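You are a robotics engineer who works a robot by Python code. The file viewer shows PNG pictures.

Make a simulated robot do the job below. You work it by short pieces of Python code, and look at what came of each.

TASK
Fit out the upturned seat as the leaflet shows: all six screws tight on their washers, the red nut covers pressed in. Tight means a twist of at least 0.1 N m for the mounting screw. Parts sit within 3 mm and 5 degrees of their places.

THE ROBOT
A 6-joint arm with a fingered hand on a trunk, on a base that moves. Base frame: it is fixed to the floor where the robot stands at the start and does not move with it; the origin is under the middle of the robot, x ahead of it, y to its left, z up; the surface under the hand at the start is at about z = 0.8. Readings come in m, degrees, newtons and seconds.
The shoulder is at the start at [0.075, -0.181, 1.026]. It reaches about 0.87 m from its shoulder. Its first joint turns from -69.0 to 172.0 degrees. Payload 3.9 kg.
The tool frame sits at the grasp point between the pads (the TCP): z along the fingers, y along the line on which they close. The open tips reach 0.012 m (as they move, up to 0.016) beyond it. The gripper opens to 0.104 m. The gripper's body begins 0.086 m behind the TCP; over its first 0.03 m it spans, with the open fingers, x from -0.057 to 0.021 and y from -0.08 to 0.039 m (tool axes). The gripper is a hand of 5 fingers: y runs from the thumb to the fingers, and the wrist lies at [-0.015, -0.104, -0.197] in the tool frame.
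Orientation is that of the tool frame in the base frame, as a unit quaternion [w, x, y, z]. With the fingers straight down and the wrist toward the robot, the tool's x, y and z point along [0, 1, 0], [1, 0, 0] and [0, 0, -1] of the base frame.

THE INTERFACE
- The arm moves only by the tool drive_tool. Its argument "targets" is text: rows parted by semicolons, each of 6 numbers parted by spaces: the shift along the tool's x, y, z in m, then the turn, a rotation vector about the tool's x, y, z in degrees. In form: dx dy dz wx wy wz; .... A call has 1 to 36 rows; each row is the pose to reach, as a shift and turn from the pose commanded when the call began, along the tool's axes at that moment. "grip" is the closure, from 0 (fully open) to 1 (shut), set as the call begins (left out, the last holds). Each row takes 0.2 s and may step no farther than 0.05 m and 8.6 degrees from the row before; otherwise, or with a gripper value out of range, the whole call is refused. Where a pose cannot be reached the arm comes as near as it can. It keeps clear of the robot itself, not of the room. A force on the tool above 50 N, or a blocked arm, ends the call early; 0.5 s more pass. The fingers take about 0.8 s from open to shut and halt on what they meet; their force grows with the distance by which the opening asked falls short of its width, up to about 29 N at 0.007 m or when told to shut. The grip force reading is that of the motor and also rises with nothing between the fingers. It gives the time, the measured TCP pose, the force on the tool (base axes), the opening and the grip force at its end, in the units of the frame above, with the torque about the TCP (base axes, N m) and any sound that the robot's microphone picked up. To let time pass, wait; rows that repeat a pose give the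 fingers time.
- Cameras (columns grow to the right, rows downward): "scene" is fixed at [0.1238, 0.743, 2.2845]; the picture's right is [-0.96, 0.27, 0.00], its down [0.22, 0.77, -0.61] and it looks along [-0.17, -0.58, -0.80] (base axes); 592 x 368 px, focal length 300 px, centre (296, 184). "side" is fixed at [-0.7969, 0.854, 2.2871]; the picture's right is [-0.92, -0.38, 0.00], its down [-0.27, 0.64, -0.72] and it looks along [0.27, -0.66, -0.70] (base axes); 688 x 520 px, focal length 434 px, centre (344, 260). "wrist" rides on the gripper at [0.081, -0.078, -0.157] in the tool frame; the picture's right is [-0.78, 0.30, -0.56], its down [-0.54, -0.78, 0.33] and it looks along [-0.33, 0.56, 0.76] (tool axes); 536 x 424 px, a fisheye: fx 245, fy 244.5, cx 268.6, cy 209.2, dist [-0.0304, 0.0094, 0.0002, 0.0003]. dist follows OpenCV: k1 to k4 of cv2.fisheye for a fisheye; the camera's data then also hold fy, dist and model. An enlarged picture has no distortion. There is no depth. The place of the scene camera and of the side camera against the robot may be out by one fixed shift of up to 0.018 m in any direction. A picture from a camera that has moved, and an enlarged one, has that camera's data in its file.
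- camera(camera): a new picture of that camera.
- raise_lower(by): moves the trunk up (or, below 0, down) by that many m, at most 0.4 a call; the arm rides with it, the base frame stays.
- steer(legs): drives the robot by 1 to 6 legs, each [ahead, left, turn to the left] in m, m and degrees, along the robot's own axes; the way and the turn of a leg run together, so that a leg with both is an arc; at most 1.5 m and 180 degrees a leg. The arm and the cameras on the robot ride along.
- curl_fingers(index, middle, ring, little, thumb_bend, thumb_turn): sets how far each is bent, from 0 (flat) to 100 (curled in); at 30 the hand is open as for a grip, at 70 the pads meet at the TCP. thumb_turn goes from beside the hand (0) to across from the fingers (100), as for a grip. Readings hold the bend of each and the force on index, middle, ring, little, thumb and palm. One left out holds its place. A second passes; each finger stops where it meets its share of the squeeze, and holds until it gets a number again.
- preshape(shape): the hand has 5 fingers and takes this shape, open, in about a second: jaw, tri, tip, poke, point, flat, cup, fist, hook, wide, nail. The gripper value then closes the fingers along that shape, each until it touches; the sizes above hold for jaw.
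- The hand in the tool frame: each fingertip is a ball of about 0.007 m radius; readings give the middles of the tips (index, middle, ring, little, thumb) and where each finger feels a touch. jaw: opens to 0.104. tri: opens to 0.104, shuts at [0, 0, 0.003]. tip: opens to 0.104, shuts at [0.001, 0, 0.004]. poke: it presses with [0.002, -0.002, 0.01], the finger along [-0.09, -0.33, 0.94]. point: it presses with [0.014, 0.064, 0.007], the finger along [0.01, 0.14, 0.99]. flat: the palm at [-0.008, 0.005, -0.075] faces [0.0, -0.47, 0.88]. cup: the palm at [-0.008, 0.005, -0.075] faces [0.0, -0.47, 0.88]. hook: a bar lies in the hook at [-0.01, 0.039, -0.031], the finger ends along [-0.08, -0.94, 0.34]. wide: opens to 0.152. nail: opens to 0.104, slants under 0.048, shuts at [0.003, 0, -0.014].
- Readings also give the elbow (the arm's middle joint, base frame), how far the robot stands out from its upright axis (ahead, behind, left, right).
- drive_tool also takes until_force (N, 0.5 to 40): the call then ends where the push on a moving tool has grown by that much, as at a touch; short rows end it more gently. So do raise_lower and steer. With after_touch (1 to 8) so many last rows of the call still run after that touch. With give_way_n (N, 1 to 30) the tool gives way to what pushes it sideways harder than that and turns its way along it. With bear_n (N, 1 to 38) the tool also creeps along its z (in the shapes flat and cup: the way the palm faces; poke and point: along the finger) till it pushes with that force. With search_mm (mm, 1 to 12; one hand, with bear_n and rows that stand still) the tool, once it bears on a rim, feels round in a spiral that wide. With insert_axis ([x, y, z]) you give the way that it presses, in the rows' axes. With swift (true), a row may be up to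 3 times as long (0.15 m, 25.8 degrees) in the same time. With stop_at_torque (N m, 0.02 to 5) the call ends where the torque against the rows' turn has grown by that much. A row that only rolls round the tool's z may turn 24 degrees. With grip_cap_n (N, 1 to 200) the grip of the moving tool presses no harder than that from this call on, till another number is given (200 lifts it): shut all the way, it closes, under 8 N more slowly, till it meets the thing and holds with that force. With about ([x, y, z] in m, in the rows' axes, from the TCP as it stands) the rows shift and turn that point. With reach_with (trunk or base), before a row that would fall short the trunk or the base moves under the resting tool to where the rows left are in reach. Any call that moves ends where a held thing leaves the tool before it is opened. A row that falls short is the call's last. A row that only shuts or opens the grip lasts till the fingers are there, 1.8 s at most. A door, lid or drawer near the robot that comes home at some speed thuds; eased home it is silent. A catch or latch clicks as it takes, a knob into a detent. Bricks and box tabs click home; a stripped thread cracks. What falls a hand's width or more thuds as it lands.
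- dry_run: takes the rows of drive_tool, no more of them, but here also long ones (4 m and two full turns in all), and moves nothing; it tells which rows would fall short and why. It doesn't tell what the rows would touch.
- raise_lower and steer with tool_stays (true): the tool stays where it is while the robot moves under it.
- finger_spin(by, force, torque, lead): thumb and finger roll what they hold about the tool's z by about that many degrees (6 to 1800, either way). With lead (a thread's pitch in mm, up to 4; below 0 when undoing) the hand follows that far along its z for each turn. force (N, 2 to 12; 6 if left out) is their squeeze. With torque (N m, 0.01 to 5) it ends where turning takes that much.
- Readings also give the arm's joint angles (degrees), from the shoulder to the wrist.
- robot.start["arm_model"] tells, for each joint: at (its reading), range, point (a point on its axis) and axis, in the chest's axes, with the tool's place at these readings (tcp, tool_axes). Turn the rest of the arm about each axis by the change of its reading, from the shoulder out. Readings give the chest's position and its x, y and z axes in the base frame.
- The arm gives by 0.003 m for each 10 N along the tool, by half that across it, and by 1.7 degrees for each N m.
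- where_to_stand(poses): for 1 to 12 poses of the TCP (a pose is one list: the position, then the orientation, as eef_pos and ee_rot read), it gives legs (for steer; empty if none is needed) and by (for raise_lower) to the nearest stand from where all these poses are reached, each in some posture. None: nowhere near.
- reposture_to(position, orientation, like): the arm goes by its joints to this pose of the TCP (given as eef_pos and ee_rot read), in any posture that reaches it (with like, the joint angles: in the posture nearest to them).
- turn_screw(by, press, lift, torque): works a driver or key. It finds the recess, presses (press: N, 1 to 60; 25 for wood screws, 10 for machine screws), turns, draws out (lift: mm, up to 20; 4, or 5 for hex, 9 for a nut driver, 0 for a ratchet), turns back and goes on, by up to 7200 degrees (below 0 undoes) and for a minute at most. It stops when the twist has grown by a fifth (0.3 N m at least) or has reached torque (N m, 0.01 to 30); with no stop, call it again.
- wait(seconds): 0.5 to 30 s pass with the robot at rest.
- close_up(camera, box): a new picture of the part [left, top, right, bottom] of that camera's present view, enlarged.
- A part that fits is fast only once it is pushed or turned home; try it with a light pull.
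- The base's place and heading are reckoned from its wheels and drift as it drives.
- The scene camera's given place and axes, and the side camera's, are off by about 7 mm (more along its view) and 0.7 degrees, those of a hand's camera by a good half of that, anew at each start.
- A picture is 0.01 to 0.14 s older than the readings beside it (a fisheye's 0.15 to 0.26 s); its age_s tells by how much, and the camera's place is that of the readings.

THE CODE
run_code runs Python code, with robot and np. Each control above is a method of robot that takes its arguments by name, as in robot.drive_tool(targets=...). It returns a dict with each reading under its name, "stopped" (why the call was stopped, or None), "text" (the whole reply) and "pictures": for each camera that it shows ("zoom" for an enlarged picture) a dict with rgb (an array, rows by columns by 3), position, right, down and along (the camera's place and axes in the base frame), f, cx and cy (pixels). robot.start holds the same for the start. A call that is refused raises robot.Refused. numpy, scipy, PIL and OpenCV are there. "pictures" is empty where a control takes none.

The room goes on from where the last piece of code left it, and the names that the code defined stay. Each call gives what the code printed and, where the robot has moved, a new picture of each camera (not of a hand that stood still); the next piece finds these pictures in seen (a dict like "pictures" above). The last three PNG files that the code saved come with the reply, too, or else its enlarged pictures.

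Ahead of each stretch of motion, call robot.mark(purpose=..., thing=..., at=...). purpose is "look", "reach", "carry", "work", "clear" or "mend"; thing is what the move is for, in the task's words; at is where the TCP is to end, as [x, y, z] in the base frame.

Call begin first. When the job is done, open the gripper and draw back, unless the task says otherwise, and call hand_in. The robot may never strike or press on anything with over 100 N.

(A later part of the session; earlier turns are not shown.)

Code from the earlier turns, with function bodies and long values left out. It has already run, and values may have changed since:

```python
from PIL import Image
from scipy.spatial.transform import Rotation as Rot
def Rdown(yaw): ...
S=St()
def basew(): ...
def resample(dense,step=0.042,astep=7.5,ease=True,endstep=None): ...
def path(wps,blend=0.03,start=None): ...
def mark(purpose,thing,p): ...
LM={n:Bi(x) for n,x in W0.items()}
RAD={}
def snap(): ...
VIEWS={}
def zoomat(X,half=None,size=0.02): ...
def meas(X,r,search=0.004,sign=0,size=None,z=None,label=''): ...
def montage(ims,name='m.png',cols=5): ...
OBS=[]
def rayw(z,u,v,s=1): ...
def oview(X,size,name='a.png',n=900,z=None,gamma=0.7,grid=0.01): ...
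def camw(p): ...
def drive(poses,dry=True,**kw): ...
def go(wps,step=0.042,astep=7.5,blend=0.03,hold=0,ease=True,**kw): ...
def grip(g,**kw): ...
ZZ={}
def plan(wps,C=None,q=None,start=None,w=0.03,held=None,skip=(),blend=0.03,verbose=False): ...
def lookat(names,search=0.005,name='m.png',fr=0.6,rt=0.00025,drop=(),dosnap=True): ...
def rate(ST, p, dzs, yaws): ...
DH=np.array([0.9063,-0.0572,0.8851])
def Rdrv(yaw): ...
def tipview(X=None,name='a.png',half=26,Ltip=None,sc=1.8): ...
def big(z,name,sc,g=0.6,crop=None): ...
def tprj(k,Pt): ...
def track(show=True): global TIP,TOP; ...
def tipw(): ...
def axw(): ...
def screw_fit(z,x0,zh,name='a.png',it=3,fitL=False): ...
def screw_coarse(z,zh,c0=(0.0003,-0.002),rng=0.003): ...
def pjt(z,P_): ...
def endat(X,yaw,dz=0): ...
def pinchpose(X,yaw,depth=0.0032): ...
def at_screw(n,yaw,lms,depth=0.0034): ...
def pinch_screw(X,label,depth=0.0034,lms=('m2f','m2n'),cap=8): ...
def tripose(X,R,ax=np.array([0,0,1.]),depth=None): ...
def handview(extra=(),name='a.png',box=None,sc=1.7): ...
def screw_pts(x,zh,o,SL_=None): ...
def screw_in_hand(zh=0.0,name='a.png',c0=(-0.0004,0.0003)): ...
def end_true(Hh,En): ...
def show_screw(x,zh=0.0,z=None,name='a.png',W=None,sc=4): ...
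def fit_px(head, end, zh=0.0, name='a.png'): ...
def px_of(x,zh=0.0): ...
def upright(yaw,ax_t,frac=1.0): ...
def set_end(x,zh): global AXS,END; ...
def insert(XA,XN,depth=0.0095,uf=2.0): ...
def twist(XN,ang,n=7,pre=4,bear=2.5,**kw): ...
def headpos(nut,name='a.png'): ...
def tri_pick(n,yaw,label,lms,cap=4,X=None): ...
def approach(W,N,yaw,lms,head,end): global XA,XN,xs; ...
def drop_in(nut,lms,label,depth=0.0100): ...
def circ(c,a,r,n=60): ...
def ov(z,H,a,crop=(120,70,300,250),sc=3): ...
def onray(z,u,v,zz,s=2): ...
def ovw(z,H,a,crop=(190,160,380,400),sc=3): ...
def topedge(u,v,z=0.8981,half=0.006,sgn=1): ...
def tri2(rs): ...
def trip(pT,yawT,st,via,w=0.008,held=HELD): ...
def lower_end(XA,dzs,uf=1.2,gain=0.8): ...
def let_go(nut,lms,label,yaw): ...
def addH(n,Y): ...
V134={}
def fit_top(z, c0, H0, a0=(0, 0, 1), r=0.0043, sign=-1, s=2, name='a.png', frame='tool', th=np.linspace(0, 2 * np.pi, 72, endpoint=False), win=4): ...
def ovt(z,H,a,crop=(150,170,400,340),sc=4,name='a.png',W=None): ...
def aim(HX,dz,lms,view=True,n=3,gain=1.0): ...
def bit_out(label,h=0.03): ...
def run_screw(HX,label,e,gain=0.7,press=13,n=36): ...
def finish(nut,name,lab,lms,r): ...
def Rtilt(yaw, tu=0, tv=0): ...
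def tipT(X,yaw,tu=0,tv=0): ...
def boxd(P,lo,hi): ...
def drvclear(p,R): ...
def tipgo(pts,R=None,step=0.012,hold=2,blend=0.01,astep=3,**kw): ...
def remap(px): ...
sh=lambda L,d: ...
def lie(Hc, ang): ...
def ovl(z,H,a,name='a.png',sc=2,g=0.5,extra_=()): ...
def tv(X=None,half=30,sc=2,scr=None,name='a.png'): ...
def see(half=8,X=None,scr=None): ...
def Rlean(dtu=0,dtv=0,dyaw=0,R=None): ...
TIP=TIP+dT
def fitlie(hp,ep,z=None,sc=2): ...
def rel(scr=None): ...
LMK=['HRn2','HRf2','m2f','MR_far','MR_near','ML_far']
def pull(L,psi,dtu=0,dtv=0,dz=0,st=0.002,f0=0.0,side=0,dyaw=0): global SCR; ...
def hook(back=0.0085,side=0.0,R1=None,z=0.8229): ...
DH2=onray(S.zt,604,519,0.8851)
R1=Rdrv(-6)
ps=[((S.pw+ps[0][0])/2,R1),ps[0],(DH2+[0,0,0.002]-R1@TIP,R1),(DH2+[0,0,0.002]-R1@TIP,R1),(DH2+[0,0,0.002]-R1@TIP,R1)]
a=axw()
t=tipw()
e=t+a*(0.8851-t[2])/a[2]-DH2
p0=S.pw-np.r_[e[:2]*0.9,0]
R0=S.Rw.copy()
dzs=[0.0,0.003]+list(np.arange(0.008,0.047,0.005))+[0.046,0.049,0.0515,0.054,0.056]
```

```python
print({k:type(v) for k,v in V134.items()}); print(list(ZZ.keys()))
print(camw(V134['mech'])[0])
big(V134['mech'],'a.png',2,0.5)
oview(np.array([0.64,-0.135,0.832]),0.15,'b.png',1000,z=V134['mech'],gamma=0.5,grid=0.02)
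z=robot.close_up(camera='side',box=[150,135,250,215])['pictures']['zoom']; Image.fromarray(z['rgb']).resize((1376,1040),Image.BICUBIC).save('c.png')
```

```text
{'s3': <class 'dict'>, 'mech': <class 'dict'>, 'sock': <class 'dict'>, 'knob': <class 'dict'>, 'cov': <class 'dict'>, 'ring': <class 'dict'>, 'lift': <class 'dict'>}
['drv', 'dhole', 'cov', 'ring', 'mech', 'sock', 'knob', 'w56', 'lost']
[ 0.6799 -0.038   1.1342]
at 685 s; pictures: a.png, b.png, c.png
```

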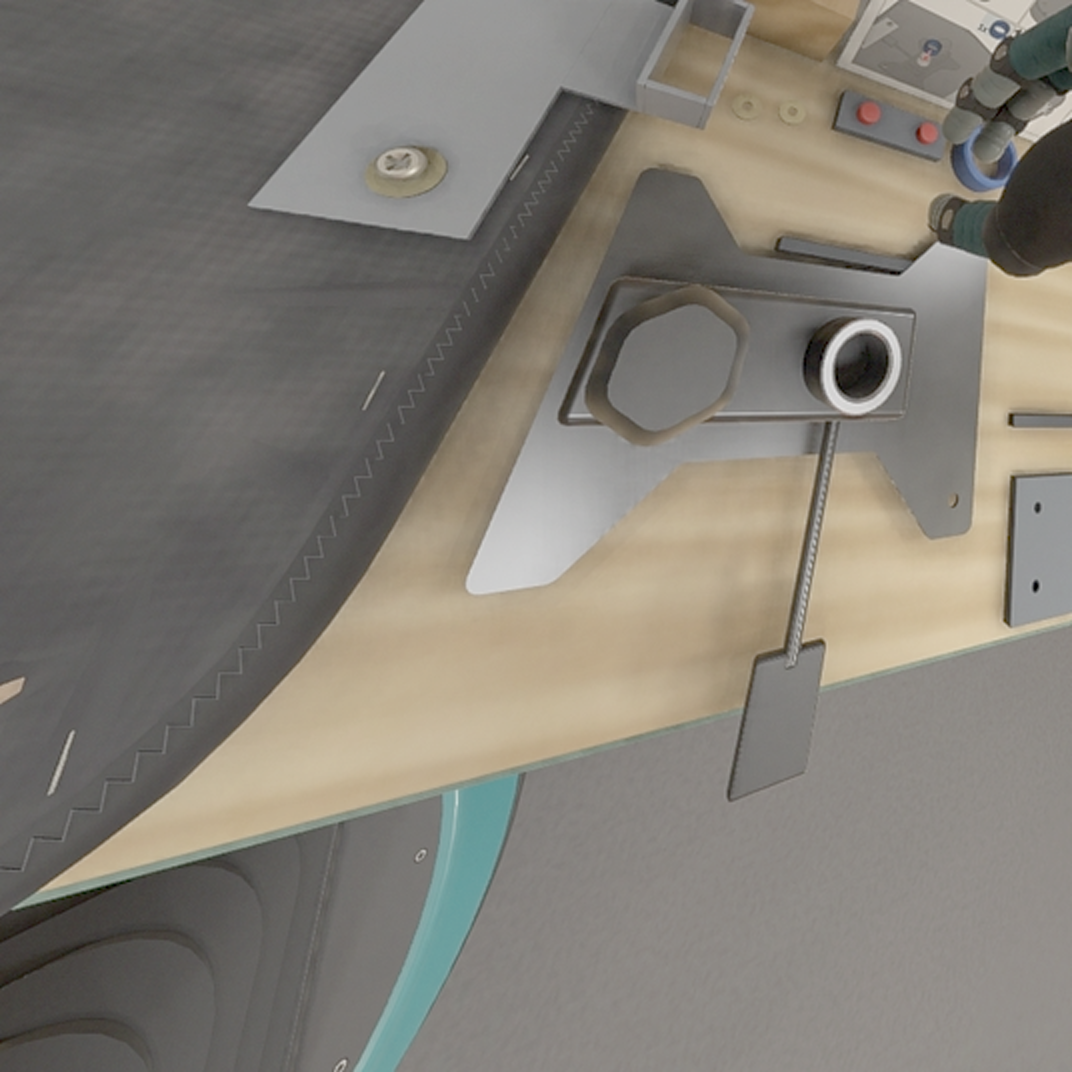

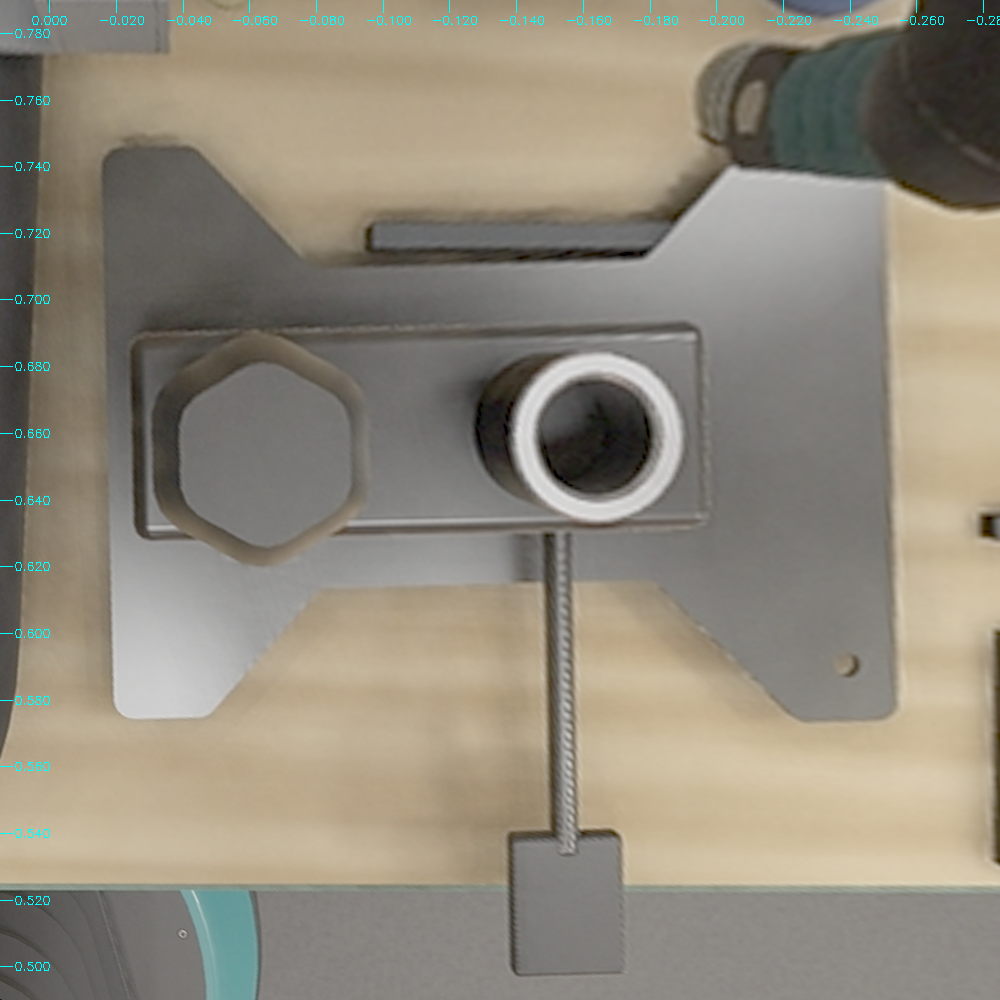

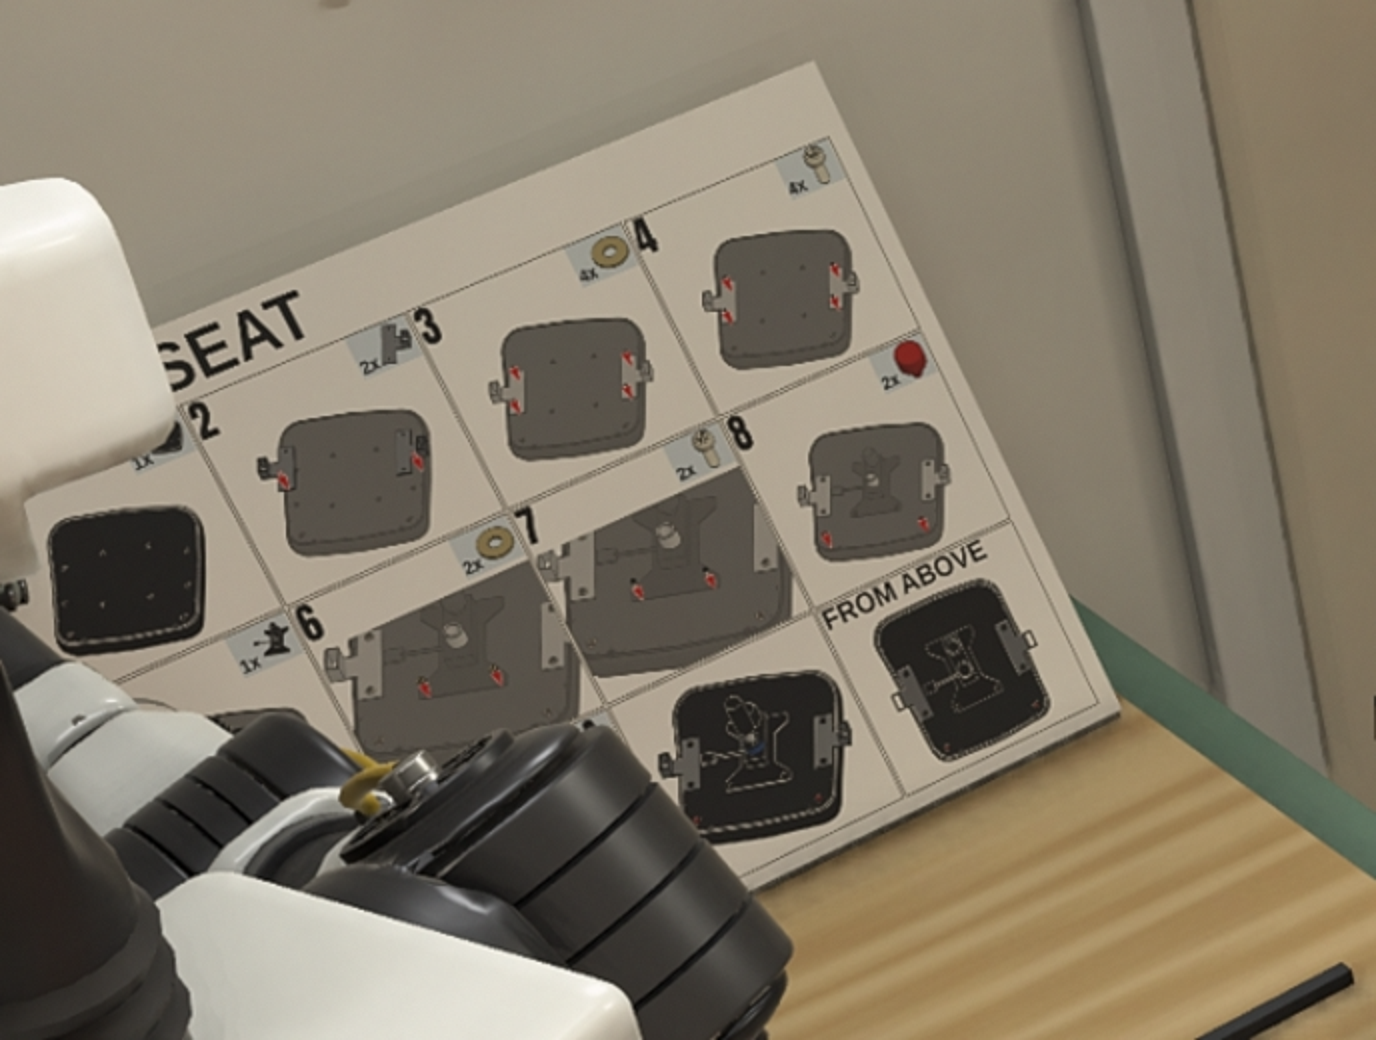

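```python
am=robot.start['arm_model']; print([(j['range']) for j in am['joints']] if isinstance(am,dict) and 'joints' in am else am)
ST=np.array([(u,v,h) for u in (0.0,0.08,0.15) for v in np.arange(-0.78,0.19,0.12) for h in range(-30,121,15)],float)
yaws=list(range(-120,181,15))
for nm,p in (('pick',(0.661,-0.11,0.85)),('place',(0.814,0.2325,0.92))):
    sc=rate(ST,p,[0,0.05,0.11] if nm=='pick' else [0,0.04],yaws); print(nm)
    for j,y in enumerate(yaws):
        k=np.argsort(-sc[:,j])[:1]; print('  ',y,[(ST[i].round(2).tolist(),round(sc[i,j])) for i in k],(sc[:,j]>10).sum())
```

```text
{'at': [61.38, 112.68, 0.0, 86.94, 112.04, -101.21, -3.02], 'range': [[-66.0, 170.0], [-23.0, 147.0], [0.0, 0.0], [2.0, 144.0], [-164.0, 164.0], [-115.0, 115.0], [-172.0, 172.0]], 'point': [[0.0387, -0.1071, 0.0013], [0.0386, -0.1768, 0.0016], [0.0049, -0.2683, 0.0203], [-0.0595, -0.4817, 0.0902], [-0.0258, -0.5136, 0.1804], [0.0667, -0.5848, 0.3611], [0.1097, -0.5851, 0.3268]], 'axis': [[-0.0011, -1.0, 0.0042], [-0.4782, -0.0032, -0.8782], [0.0, 0.0, 0.0], [-0.8099, 0.3884, 0.4396], [0.4595, -0.0459, 0.887], [-0.0342, -0.9988, -0.034], [0.7813, -0.0055, -0.6242]], 'slides': [False, False, False, False, False, False, False], 'tcp': [0.2169, -0.5711, 0.1959], 'tool_axes': [[0.0013, 1.0, -0.0072], [0.9687, 0.0006, 0.2483], [0.2483, -0.0073, -0.9687]]}
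pick
   -120 [([0.0, 0.06, 60.0], 1)] 0
   -105 [([0.15, 0.18, 0.0], 5)] 0
   -90 [([0.08, 0.18, 0.0], 18)] 3
   -75 [([0.08, 0.18, 0.0], 18)] 8
   -60 [([0.0, 0.18, 15.0], 30)] 14
   -45 [([0.0, 0.18, 15.0], 35)] 23
   -30 [([0.0, 0.18, 15.0], 39)] 37
   -15 [([0.0, 0.18, 15.0], 42)] 51
   0 [([0.0, 0.18, 15.0], 40)] 58
   15 [([0.0, -0.06, 30.0], 38)] 52
   30 [([0.0, -0.18, 45.0], 39)] 54
   45 [([0.08, -0.54, 75.0], 42)] 54
   60 [([0.08, -0.54, 75.0], 40)] 54
   75 [([0.15, -0.54, 75.0], 40)] 50
   90 [([0.15, -0.54, 75.0], 39)] 40
   105 [([0.15, -0.54, 75.0], 35)] 28
   120 [([0.08, -0.42, 75.0], 32)] 22
   135 [([0.15, -0.42, 75.0], 31)] 12
   150 [([0.08, -0.3, 75.0], 21)] 7
   165 [([0.15, -0.3, 75.0], 19)] 7
   180 [([0.15, -0.42, 90.0], 18)] 2
place
   -120 [([0.0, -0.78, -30.0], -9)] 0
   -105 [([0.0, -0.78, -30.0], -9)] 0
   -90 [([0.15, -0.06, 105.0], 6)] 0
   -75 [([0.08, 0.18, 60.0], 10)] 0
   -60 [([0.15, 0.18, 30.0], 18)] 8
   -45 [([0.08, 0.18, 45.0], 28)] 13
   -30 [([0.08, 0.18, 45.0], 32)] 22
   -15 [([0.08, 0.18, 45.0], 36)] 22
   0 [([0.08, 0.18, 45.0], 40)] 24
   15 [([0.08, 0.18, 45.0], 44)] 25
   30 [([0.08, 0.18, 45.0], 43)] 23
   45 [([0.15, -0.06, 60.0], 44)] 22
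   60 [([0.15, -0.06, 60.0], 45)] 19
   75 [([0.15, -0.06, 60.0], 42)] 14
   90 [([0.15, -0.06, 60.0], 35)] 10
   105 [([0.15, 0.06, 60.0], 31)] 7
   120 [([0.15, 0.18, 60.0], 26)] 5
   135 [([0.15, 0.06, 75.0], 21)] 3
   150 [([0.15, 0.18, 75.0], 11)] 1
   165 [([0.15, 0.18, 75.0], 10)] 2
   180 [([0.15, 0.06, 90.0], 2)] 0
at 685 s; pictures: none, as the robot has not moved
```

```python
for k in ('mech','sock','knob'):
    for z in ZZ[k]: print(k,camw(z)[0],z['f'])
big(ZZ['mech'][0],'a.png',2,0.5)
if len(ZZ['mech'])>1: big(ZZ['mech'][-1],'b.png',2,0.5)
big(V134['sock'],'c.png',2,0.5)
print([(k,camw(v)[0].round(2).tolist()) for k,v in VIEWS.items() if k in (1,2,3,4,5,6,7,8,9,10,12,15,181,206)])
```

```text
mech [ 0.5899 -0.3084  1.1492] 462.7
sock [ 0.5899 -0.3084  1.1492] 1194.0
knob [ 0.5899 -0.3084  1.1492] 851.0
[(1, [0.39, -0.39, 1.32]), (2, [0.39, -0.39, 1.61]), (3, [0.49, -0.37, 1.61]), (4, [0.66, -0.34, 1.4]), (5, [0.83, -0.32, 1.12]), (6, [0.82, -0.31, 0.99]), (7, [0.82, -0.31, 0.99]), (8, [0.82, -0.31, 0.99]), (9, [0.82, -0.31, 1.03]), (10, [0.83, -0.02, 1.11]), (12, [0.86, 0.06, 1.07]), (15, [0.86, 0.06, 1.07]), (181, [0.71, -0.14, 1.17]), (206, [0.69, -0.09, 1.17])]
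at 685 s; pictures: a.png, c.png
```

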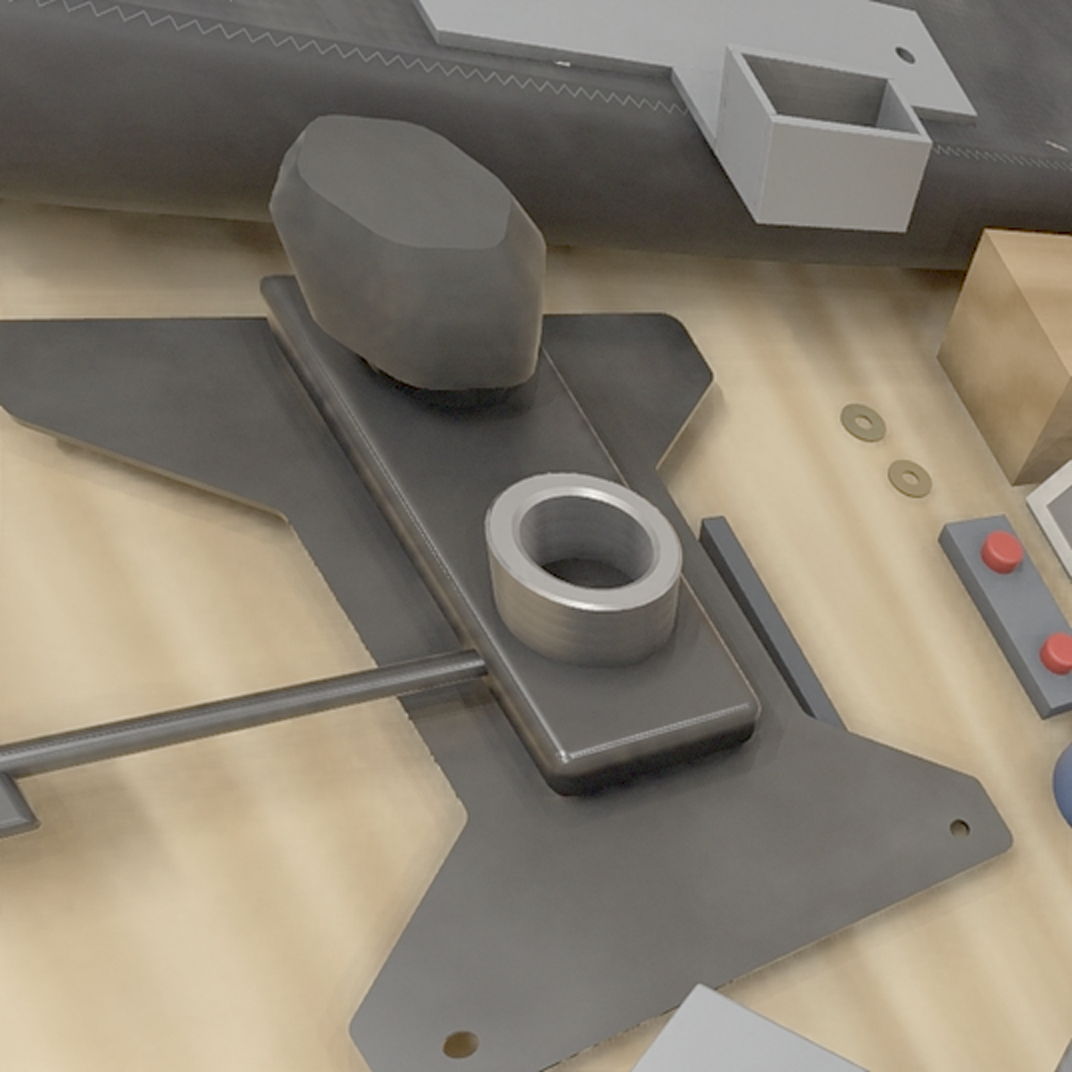

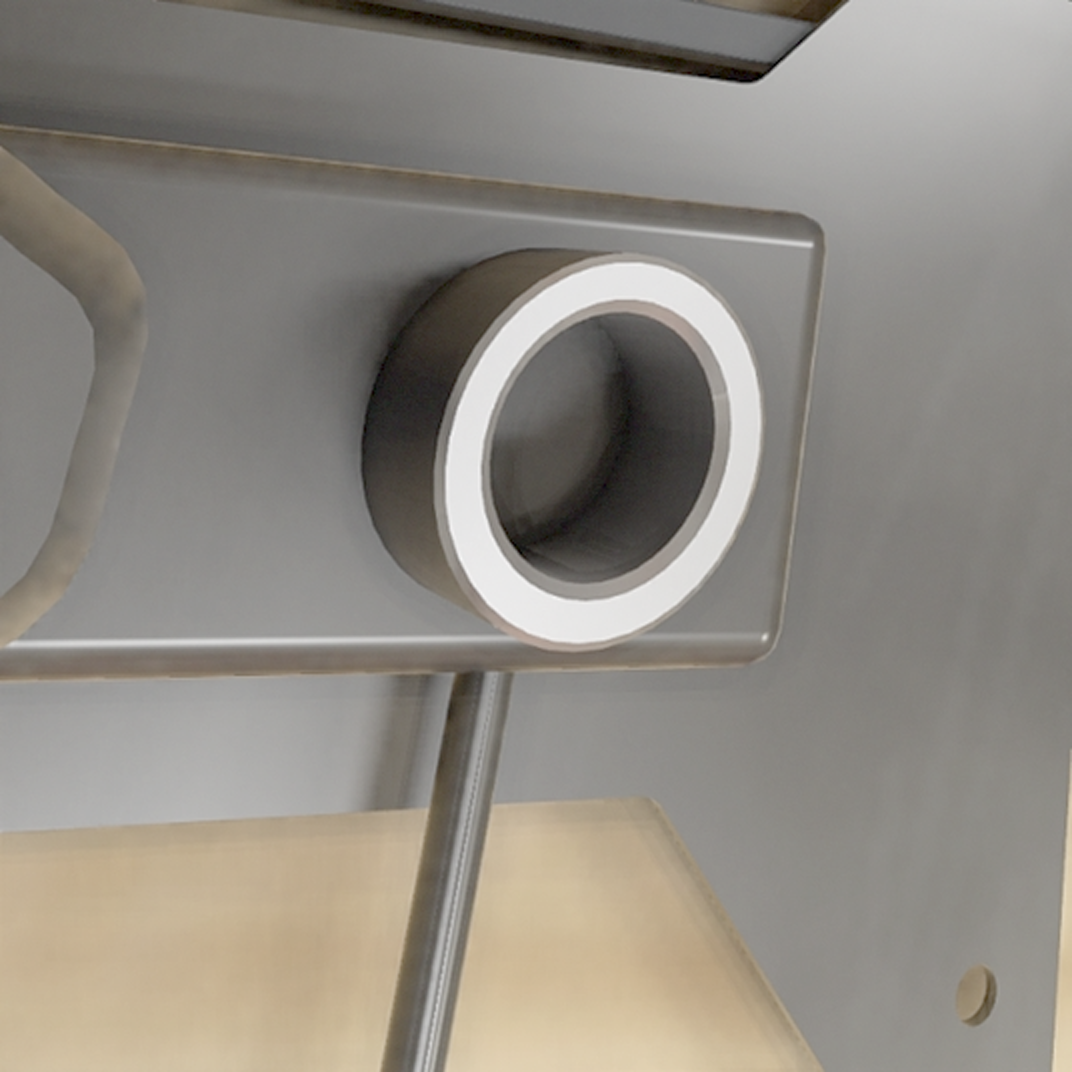

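```python
zA=ZZ['mech'][0]; zB=V134['sock']; zC=V134['mech']
T_=lambda a,b,z2=zB: tri2([rayw(zA,*a,2),rayw(z2,*b,2)])
print('box corner lever side',T_((562,757),(765,637)))
print('box corner other',T_((750,706),(815,243)))
print('socket top',T_((584,541),(601,448)))
print('knob top',T_((408,185),(672,366),zC))
print('box knob-end corner',T_((272,283),(568,416),zC))
print('lever rod/paddle',T_((2,770),(792,655),zC))
print('box bottom corner',onray(zA,566,795,0.832), onray(zA,750,738,0.832))
print('hole',onray(zA,460,1044,0.8315),onray(zA,959,828,0.8315))
print('lever root',[onray(zA,480,661,z_).round(4) for z_ in (0.84,0.845,0.85)],[onray(zB,483,672,z_).round(4) for z_ in (0.84,0.845,0.85)])
```

```text
box corner lever side (array([ 0.6382, -0.1826,  0.8565]), [np.float64(0.3423766545674756), np.float64(0.34237665456745364)])
box corner other (array([ 0.6885, -0.1819,  0.8562]), [np.float64(0.004346921436606813), np.float64(0.004346921436801252)])
socket top (array([ 0.6619, -0.14  ,  0.8885]), [np.float64(0.2240218937390113), np.float64(0.22402189373883113)])
knob top (array([ 0.6602, -0.0562,  0.9145]), [np.float64(0.22096575568612117), np.float64(0.2209657556860845)])
box knob-end corner (array([ 0.6348, -0.03  ,  0.8557]), [np.float64(0.37903704458650694), np.float64(0.37903704458616366)])
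lever rod/paddle (array([ 0.546 , -0.1492,  0.8481]), [np.float64(0.8269832984463016), np.float64(0.8269832984463076)])
box bottom corner [ 0.6379 -0.1836  0.832 ] [ 0.6914 -0.1822  0.832 ]
hole [ 0.5899 -0.2402  0.8315] [ 0.7396 -0.2365  0.8315]
lever root [array([ 0.6348, -0.1415,  0.84  ]), array([ 0.6341, -0.1442,  0.845 ]), array([ 0.6334, -0.1469,  0.85  ])] [array([ 0.6315, -0.1492,  0.84  ]), array([ 0.6323, -0.1473,  0.845 ]), array([ 0.6331, -0.1454,  0.85  ])]
at 685 s; pictures: none, as the robot has not moved
```

```python
ST=np.array([(u,v,h) for u in (0.0,0.06,0.12,0.155) for v in (-0.18,-0.06,0.06,0.12,0.175) for h in range(0,91,10)],float); ST=np.r_[ST,[basew()]]
def Rl(yaw,ay=0,ax=0): return Rdown(yaw)@Rot.from_rotvec(np.radians([ax,ay,0])).as_matrix()
print(Rl(0,20)[:,2],Rl(0,0,-12)[:,2])
def best(sc,n=3): k=np.argsort(-sc)[:n]; return [(ST[i].round(2).tolist(),round(sc[i])) for i in k],'here',round(sc[-1])
for lean in (0,15,25,35):
    a=rate(ST,(0.661,-0.11,0.845),[0,0.05,0.11],[Rl(1.4,lean)])[:,0]; b=rate(ST,(0.814,0.2325,0.91),[0,0.04],[Rl(-90.1,lean)])[:,0]
    print('box lean',lean,'pick',best(a,2),'place',best(b))
for y in (45,60,75,90):
    a=rate(ST,(0.662,-0.14,0.873),[0,0.05,0.11],[Rl(y,0,-10)])[:,0]; b=rate(ST,(0.784,0.2325,0.938),[0,0.04],[Rl(y-91.5,0,-10)])[:,0]
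    print('socket',y,'pick',best(a,2),'place',best(b,2),'both',best(np.minimum(a,b)))
```

```text
[ 0.      0.342  -0.9397] [ 0.2079  0.     -0.9781]
box lean 0 pick ([([0.0, 0.12, 20.0], 42), ([0.06, 0.18, 10.0], 40)], 'here', 9) place ([([0.06, 0.12, 90.0], 10), ([0.12, 0.18, 80.0], 6), ([0.06, 0.18, 80.0], 5)], 'here', -9)
box lean 15 pick ([([0.0, 0.06, 20.0], 43), ([0.06, 0.18, 10.0], 42)], 'here', -9) place ([([0.12, 0.18, 40.0], 16), ([0.06, 0.18, 60.0], 16), ([0.12, 0.12, 50.0], 14)], 'here', -9)
box lean 25 pick ([([0.06, 0.12, 10.0], 43), ([0.12, 0.18, 0.0], 41)], 'here', -9) place ([([0.12, 0.18, 40.0], 20), ([0.0, 0.18, 80.0], 20), ([0.06, 0.12, 60.0], 18)], 'here', -9)
box lean 35 pick ([([0.12, 0.18, 0.0], 44), ([0.06, 0.06, 10.0], 41)], 'here', -9) place ([([0.12, 0.18, 40.0], 25), ([0.06, 0.18, 50.0], 22), ([0.16, 0.18, 40.0], 21)], 'here', -9)
socket 45 pick ([([0.06, 0.12, 10.0], 41), ([0.0, -0.06, 20.0], 40)], 'here', -9) place ([([0.06, 0.18, 40.0], 29), ([0.0, 0.18, 60.0], 27)], 'here', 8) both ([([0.0, -0.18, 0.0], -9), ([0.0, -0.18, 10.0], -9), ([0.0, -0.18, 20.0], -9)], 'here', -9)
socket 60 pick ([([0.0, -0.18, 30.0], 40), ([0.06, -0.18, 30.0], 38)], 'here', 2) place ([([0.0, 0.18, 50.0], 39), ([0.0, 0.12, 60.0], 34)], 'here', 8) both ([([0.12, 0.18, 20.0], 7), ([0.12, 0.12, 20.0], 3), ([0.12, 0.17, 21.95], 2)], 'here', 2)
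socket 75 pick ([([0.0, -0.18, 40.0], 38), ([0.0, -0.06, 30.0], 36)], 'here', 17) place ([([0.0, 0.18, 50.0], 44), ([0.0, 0.12, 50.0], 41)], 'here', 9) both ([([0.06, 0.18, 30.0], 17), ([0.06, 0.12, 30.0], 16), ([0.0, 0.12, 40.0], 11)], 'here', 9)
socket 90 pick ([([0.06, -0.18, 40.0], 35), ([0.0, -0.18, 40.0], 32)], 'here', 24) place ([([0.06, 0.12, 50.0], 42), ([0.0, 0.12, 50.0], 42)], 'here', 11) both ([([0.06, 0.12, 30.0], 19), ([0.06, 0.06, 30.0], 15), ([0.12, 0.17, 21.95], 11)], 'here', 11)
at 685 s; pictures: none, as the robot has not moved
```

```python
SOCK=np.array([0.662,-0.140,0.8885]); RG=Rl(91.4,0,-10); print(RG[:,2],RG[:,1])
PG=np.array([0.662,-0.140,0.8755])-RG[:,0]*(-0.001)
p0=S.pw.copy(); R0=S.Rw.copy()
wps=[(p0+[0,0,0.072],R0),(np.array([0.80,-0.075,1.075]),Rl(25)),(np.array([0.70,-0.12,1.00]),Rl(75,0,-7)),(PG+[0,0,0.05],RG)]
print(plan(wps+[(PG,RG)],w=0.033,skip=('driver','sock'),blend=0.02,verbose=False))
for st in [(0.121,0.173,40),(0.121,0.173,47),(0.09,0.17,47),(0.07,0.165,47)]:
    print(st,rate(np.array([st],float),(0.784,0.2325,0.938),[0,0.04,0.07],[Rl(-0.1,0,-10)]))
```

```text
[-0.0042  0.1736 -0.9848] [-0.0241  0.9845  0.1736]
n 18 margin 23 err 0.0001 elbow_z 1.14 maxdq 13 det -30..-15 q [ 20.  50.   0.  54.  93. -92. -98.]
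    knob -0.007(hand3@17), mbox -0.004(tip@17), leaf 0.023(tip@0), ydrv 0.023(tip@0)
(0.121, 0.173, 40) [[32.9993]]
(0.121, 0.173, 47) [[31.7083]]
(0.09, 0.17, 47) [[35.0547]]
(0.07, 0.165, 47) [[37.4855]]
at 685 s; pictures: none, as the robot has not moved
```

```python
mark('clear','power driver',p0+[0,0,0.072])
grip(0.36)
wps=[(p0+[0,0,0.072],R0),(np.array([0.80,-0.075,1.075]),Rl(25)),(np.array([0.70,-0.12,1.00]),Rl(75,0,-7)),(PG+[0,0,0.055],RG)]
ps=resample(path(wps,0.012,(S.pw,S.Rw)),0.04,7.8)
mark('reach','mechanism',PG)
r=drive(ps+[ps[-1]]*2)
lookat(['m2f','m2n','HRn2','HRf2','CR','MR_near'])
z=zoomat(SOCK,half=70); big(z,'a.png',2,0.55); S.zs1=z
```

```text
t 686.3 stopped: None | tcp [ 0.9085 -0.0575  1.0087] yaw -5.6 z [ 0.006  0.001 -1.   ] F [-0.2, 0.4, -0.4] T [-0.05, 0.01, 0.02] w 0.0661 gf 0.1 ff [0.0, 0.0, 0.0, 0.0, 0.0, 0.1] q [ 54.  24.   0.  45.   7. -63.  12.] 
   > mean force: [-0.11, 0.03, -0.23]
t 690.0 stopped: None | tcp [ 0.6587 -0.1384  0.9331] yaw 91.2 z [-0.003  0.175 -0.985] F [-0.2, 0.0, -0.5] T [0.0, -0.01, 0.01] w 0.0661 gf 0.1 ff [0.1, 0.0, 0.0, 0.0, 0.0, 0.1] q [ 12.  58.   0.  69. 103. -88. -87.] 
   > mean force: [0.15, -0.15, -0.34]
m2f [-3.  -1.8] r3.62 f0.85 | m2n [-2.1 -2.2] r3.55 f1.00 | CR [-4.1 -5.3] r3.67 f0.24 | MR_near [ 2.4 -0.3] r3.56 f0.36 | 
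used ['m2f', 'm2n'] | cmd [ 0.661  -0.14    0.9305]
dc [0.01 6.67 2.4  4.28 6.74 2.38] sd [0.43 0.36 0.81 0.91 0.77 1.16] rms mm 0.06 tips [1.6 0.5 1.2] T [ 0.5 -3.8  0.   0.  -0.1 14.2]
 view 212 dv [ 1.2   1.35  0.88  2.2  -2.87 -2.6 ] rms 0.01 2
tool [ 0.6608 -0.1382  0.9316] yaw 91.12 z [-0.0003  0.1756 -0.9845] vs reading mm [ 1.9  0.2 -1.6]
at 690 s; pictures: scene, wrist, side, m.png, a.png
```

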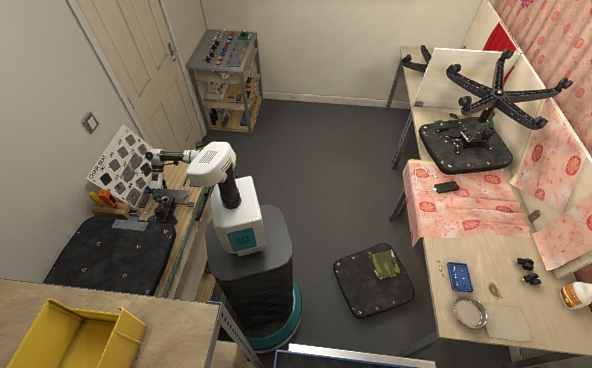

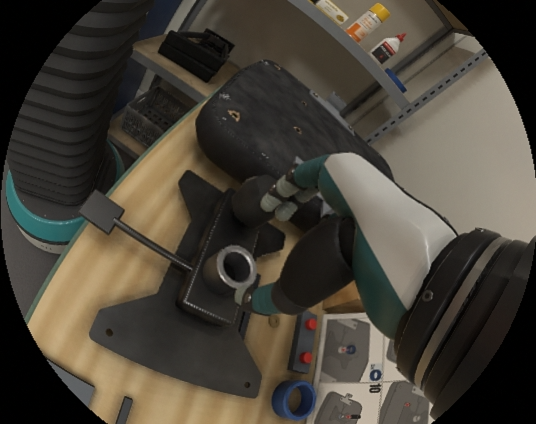

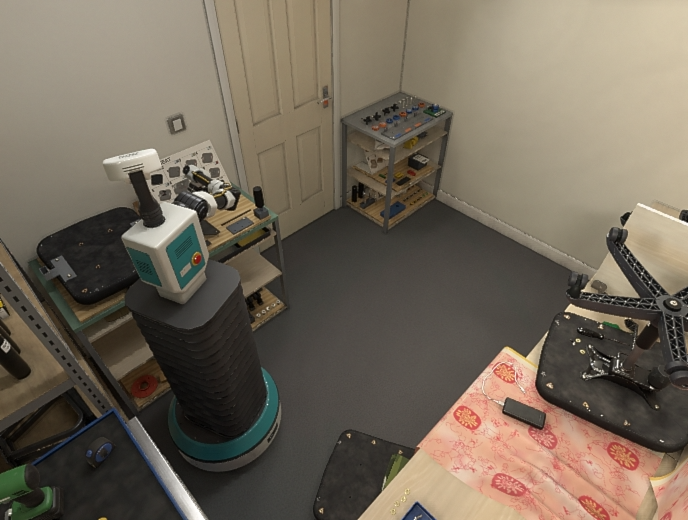

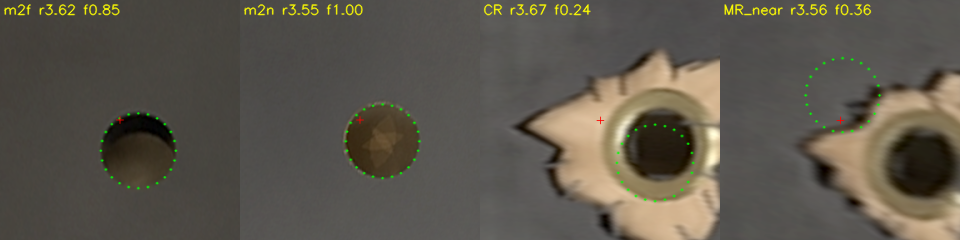

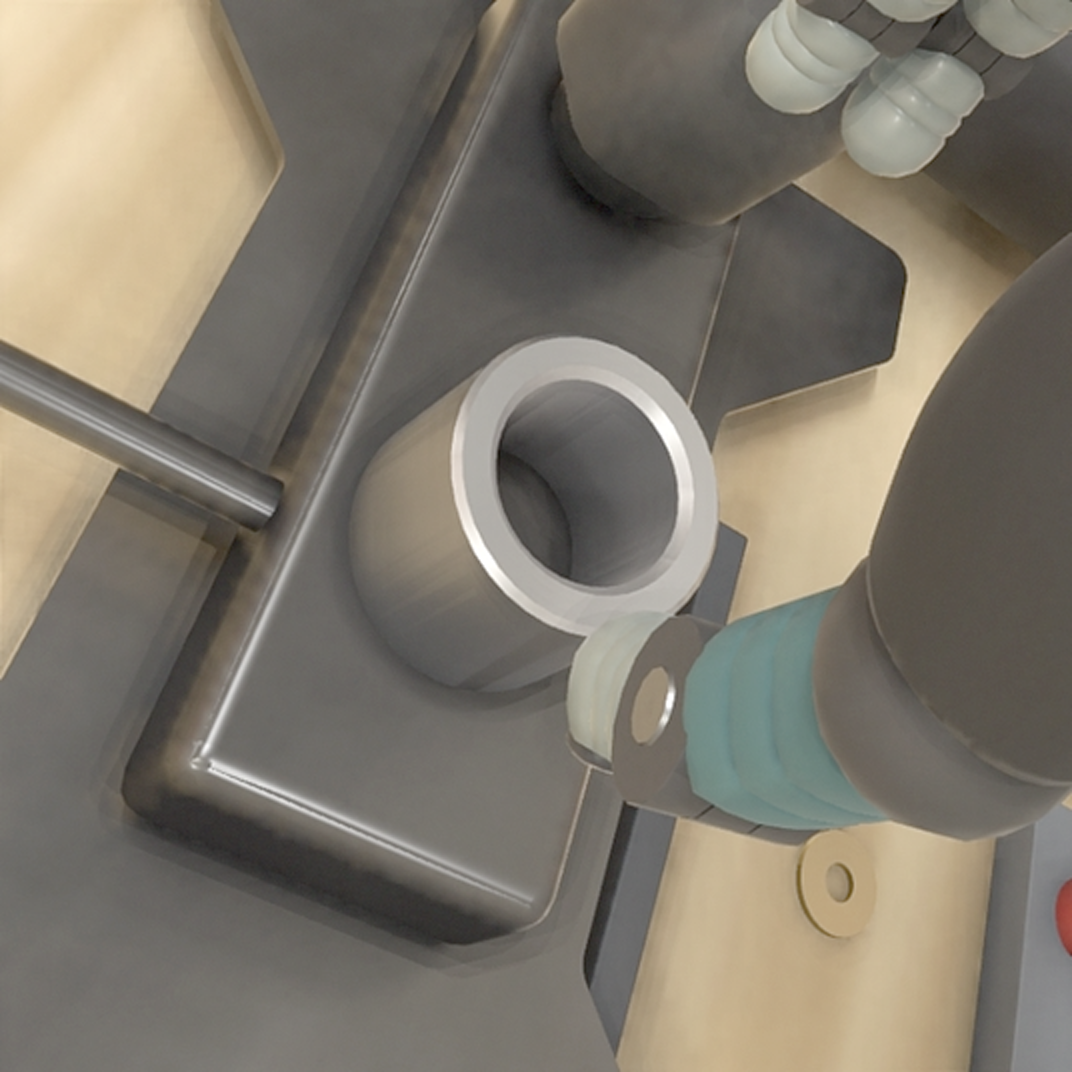

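```python
OBS[:]=[o for o in OBS if o[1]!=S.view]
lookat(['m2f','m2n','CR','MR_near','p1','p2'],dosnap=False)
m=meas(SOCK,0.0202,0.004,z=S.zs1,size=0.03); print(m['Y'],m['r'],m['fr']); Image.fromarray(m['im']).resize((600,600)).save('b.png')
print('socket top, 3 views',tri2([rayw(zA,584,541,2),rayw(zB,601,448,2),rayw(S.zs1,585,484,2)]))
print(S.r['fingertips'])
```

```text
m2f [0. 0.] r3.65 f0.81 | m2n [-0. -0.] r3.57 f0.99 | CR [ 0.2 -1. ] r3.57 f0.89 | MR_near [ 0.1 -1.2] r3.57 f0.51 | 
used ['m2f', 'm2n', 'CR'] | cmd [ 0.6608 -0.1382  0.9316]
dc [0.01 6.68 2.38 4.33 6.76 2.36] sd [0.43 0.36 0.8  0.91 0.77 1.16] rms mm 0.06 tips [1.6 0.5 1.2] T [ 0.5 -3.8  0.   0.  -0.  14.2]
 view 212 dv [ 1.22  0.89  0.92  4.07 -2.71 -2.05] rms 0.04 3
tool [ 0.6607 -0.1383  0.9318] yaw 91.15 z [-0.0006  0.1774 -0.9841] vs reading mm [ 1.9 -0.  -1.3]
[ 0.6629 -0.1403  0.8885] 0.021018260429708484 0.7361111111111112
socket top, 3 views (array([ 0.6623, -0.1404,  0.8879]), [np.float64(0.6844480649299419), np.float64(0.079665579259812), np.float64(0.7294764477035482)])
[[0.0077, 0.0398, 0.0037], [-0.0081, 0.0404, 0.0037], [-0.025, -0.007, -0.0557], [-0.0364, -0.0079, -0.0621], [-0.0004, -0.041, 0.0031]]
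at 690 s; pictures: m.png, b.png
```

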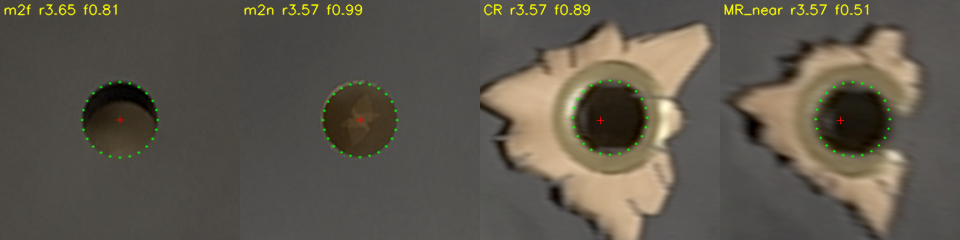

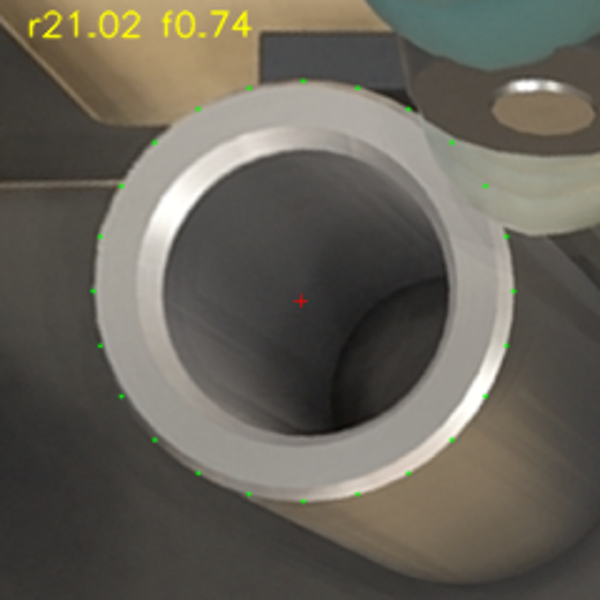

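```python
SOCK=np.array([0.6624,-0.1403,0.888]); PG=np.array([0.6624,-0.1410,0.8755])
r=go([(PG+[0,0,0.03],RG),(PG,RG)],step=0.006,hold=1,grip=0.48,until_force=3)
lookat(['m2f','m2n','CR']); print('off',(S.pw-PG)*1000)
z=zoomat(SOCK,half=70); big(z,'a.png',1.6,0.55)
```

```text
t 693.2 stopped: stopped in row 13: the force on the tool changed by as much as was asked; the commanded pose now lies on the row's line, as far along as the tool got | tcp [ 0.6611 -0.1421  0.8779] yaw 91.6 z [-0.005  0.164 -0.986] F [-0.3, -0.1, 1.4] T [0.0, 0.04, 0.0] w 0.0535 gf 0.0 ff [0.0, 0.0, 0.0, 0.0, 0.8, 0.0] q [ 19.  51.   0.  57.  93. -91. -96.] 
   > touch: [-, -, -, -, [0.0042, -0.0384, 0.0113]]
   > stopped in row 13: the force on the tool changed by as much as was asked; the commanded pose now lies on the row's line, as far along as the tool got
m2f [ 0.3 -0.1] r3.66 f1.00 | m2n [-0.3 -0.2] r3.57 f1.00 | CR [-0.3  1.7] r3.52 f0.81 | 
used ['m2f', 'm2n', 'CR'] | cmd [ 0.6611 -0.1421  0.8779]
dc [0.01 6.7  2.39 4.35 6.76 2.34] sd [0.43 0.35 0.79 0.9  0.76 1.14] rms mm 0.06 tips [1.6 0.5 1.2] T [ 0.5 -3.7  0.   0.  -0.  14.1]
 view 213 dv [ 0.13  0.14 -0.75  0.1  -0.74 -0.11] rms 0.03 3
tool [ 0.6616 -0.1421  0.876 ] yaw 91.59 z [-0.0054  0.163  -0.9866] vs reading mm [ 0.6 -0.  -1.9]
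off [-0.7558 -1.0791  0.5203]
at 693 s; pictures: scene, wrist, side, m.png, a.png
```

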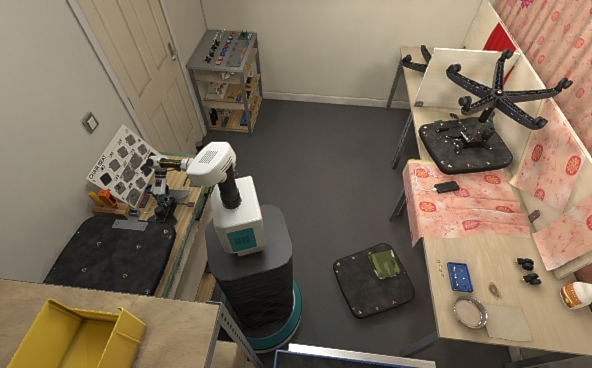

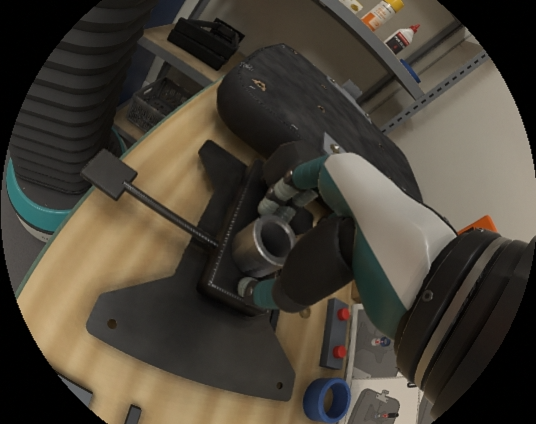

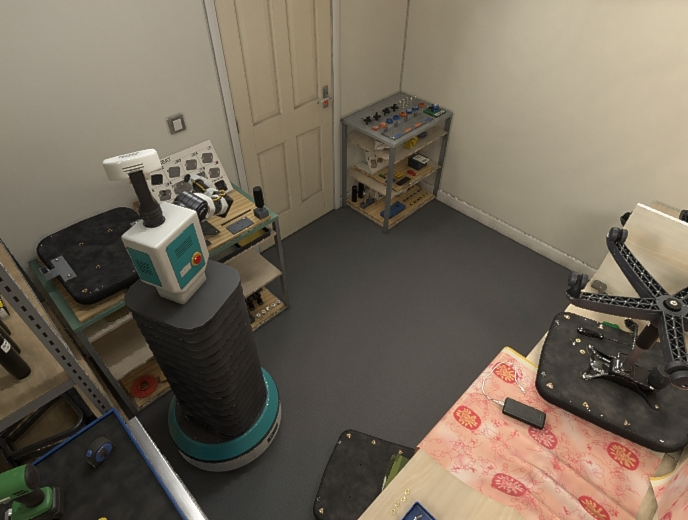

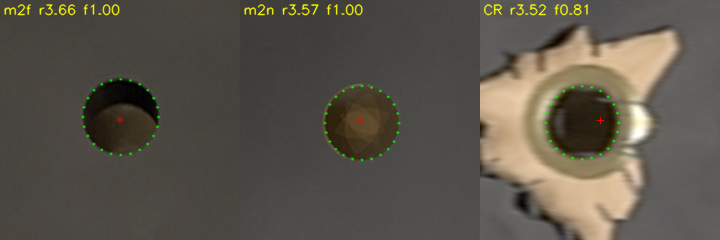

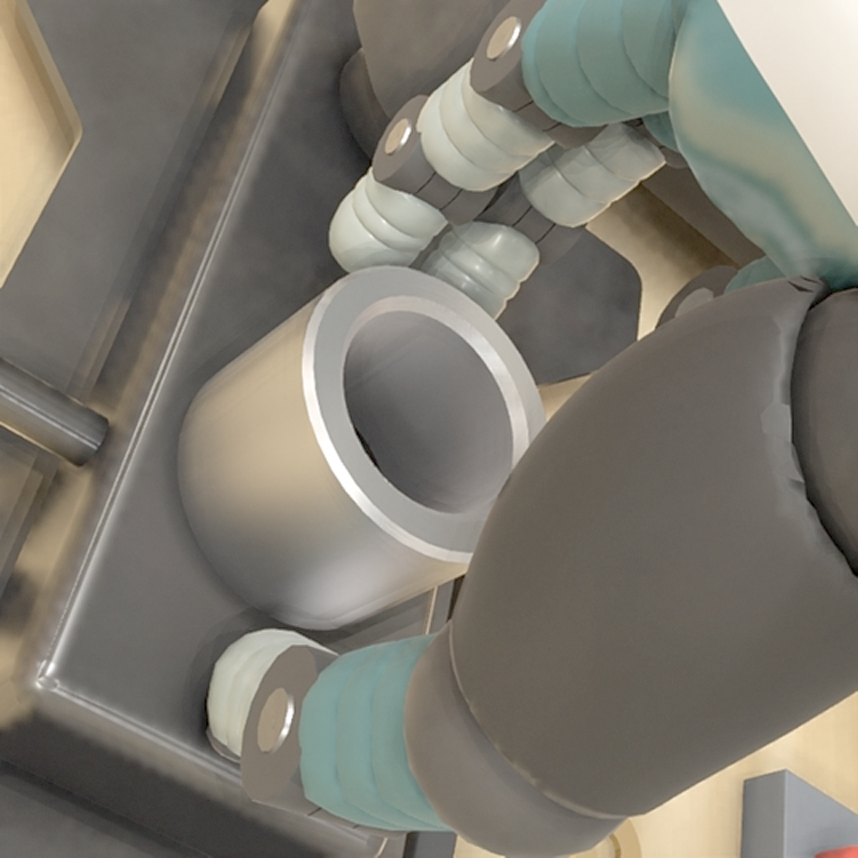

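```python
p0=S.pw+[0.0008,0.001,0.0018]; R0=S.Rw.copy()
drive([(p0,R0)],dry=False)
r=drive([(p0,R0)],dry=False,grip=1.0,grip_cap_n=200); print(r['fingertips'])
RAD.pop('m2f',None); RAD.pop('m2n',None)
mark('carry','mechanism',np.array([0.784,0.2325,0.94]))
r=drive([(p0+[0,0,z],R0) for z in (0.002,0.005,0.009,0.013,0.016,0.016,0.016,0.016)],dry=False); print(r['fingertips'])
snap()
HOL=[LM['m2f'].copy(),LM['m2n'].copy()]
ims=[]
for H_ in HOL:
    m=meas(H_+[0,0,0.012],0.00365,0.008); ims.append(m['im']); print(m['Y']-H_,m['r'],m['fr'])
montage(ims,'b.png')
```

```text
t 694.0 stopped: None | tcp [ 0.6622 -0.1403  0.8784] yaw 91.6 z [-0.005  0.164 -0.986] F [-0.1, -0.2, 0.8] T [0.0, 0.03, 0.02] w 0.0558 gf 0.1 ff [0.1, 0.1, 0.0, 0.1, 0.0, 0.0] q [ 19.  51.   0.  57.  93. -91. -96.] 
t 695.5 stopped: None | tcp [ 0.662  -0.1408  0.8782] yaw 91.6 z [-0.004  0.162 -0.987] F [0.4, 0.2, 0.5] T [-0.12, 0.08, -0.01] w 0.0301 gf 28.8 ff [13.0, 12.2, 0.0, 0.1, 26.9, 0.0] q [ 19.  51.   0.  57.  93. -91. -95.] 
   > mean force: [0.14, 0.33, -0.05]
   > touch: [[0.0095, 0.0194, 0.0035], [-0.0091, 0.0188, 0.0031], -, -, [0.0006, -0.0216, 0.0032]]
[[0.01, 0.023, 0.0036], [-0.0104, 0.0222, 0.0045], [-0.0252, -0.0062, -0.061], [-0.036, -0.0079, -0.0675], [-0.0003, -0.0266, 0.003]]
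t 698.1 stopped: None | tcp [ 0.6616 -0.1416  0.8944] yaw 91.7 z [-0.003  0.164 -0.986] F [-0.3, -0.2, -11.0] T [-0.38, 0.12, 0.01] w 0.0293 gf 28.8 ff [15.0, 13.7, 0.0, 0.0, 26.7, 0.0] q [ 16.  53.   0.  62.  96. -90. -93.] 
   > mean force: [0.11, 0.03, -11.14]
   > touch: [[0.0073, 0.02, 0.0029], [-0.0088, 0.0194, 0.0033], -, -, [0.0009, -0.021, 0.0042]]
[[0.0072, 0.024, 0.0047], [-0.0113, 0.0234, 0.0038], [-0.0248, -0.0048, -0.0652], [-0.0375, -0.0064, -0.0703], [0.0001, -0.0253, 0.0025]]
[ 0.0025 -0.0067  0.012 ] 0.003818369806195882 0.4861111111111111
[-0.0052  0.0019  0.012 ] 0.0038168815933531763 1.0
at 698 s; pictures: scene, wrist, side, b.png
```

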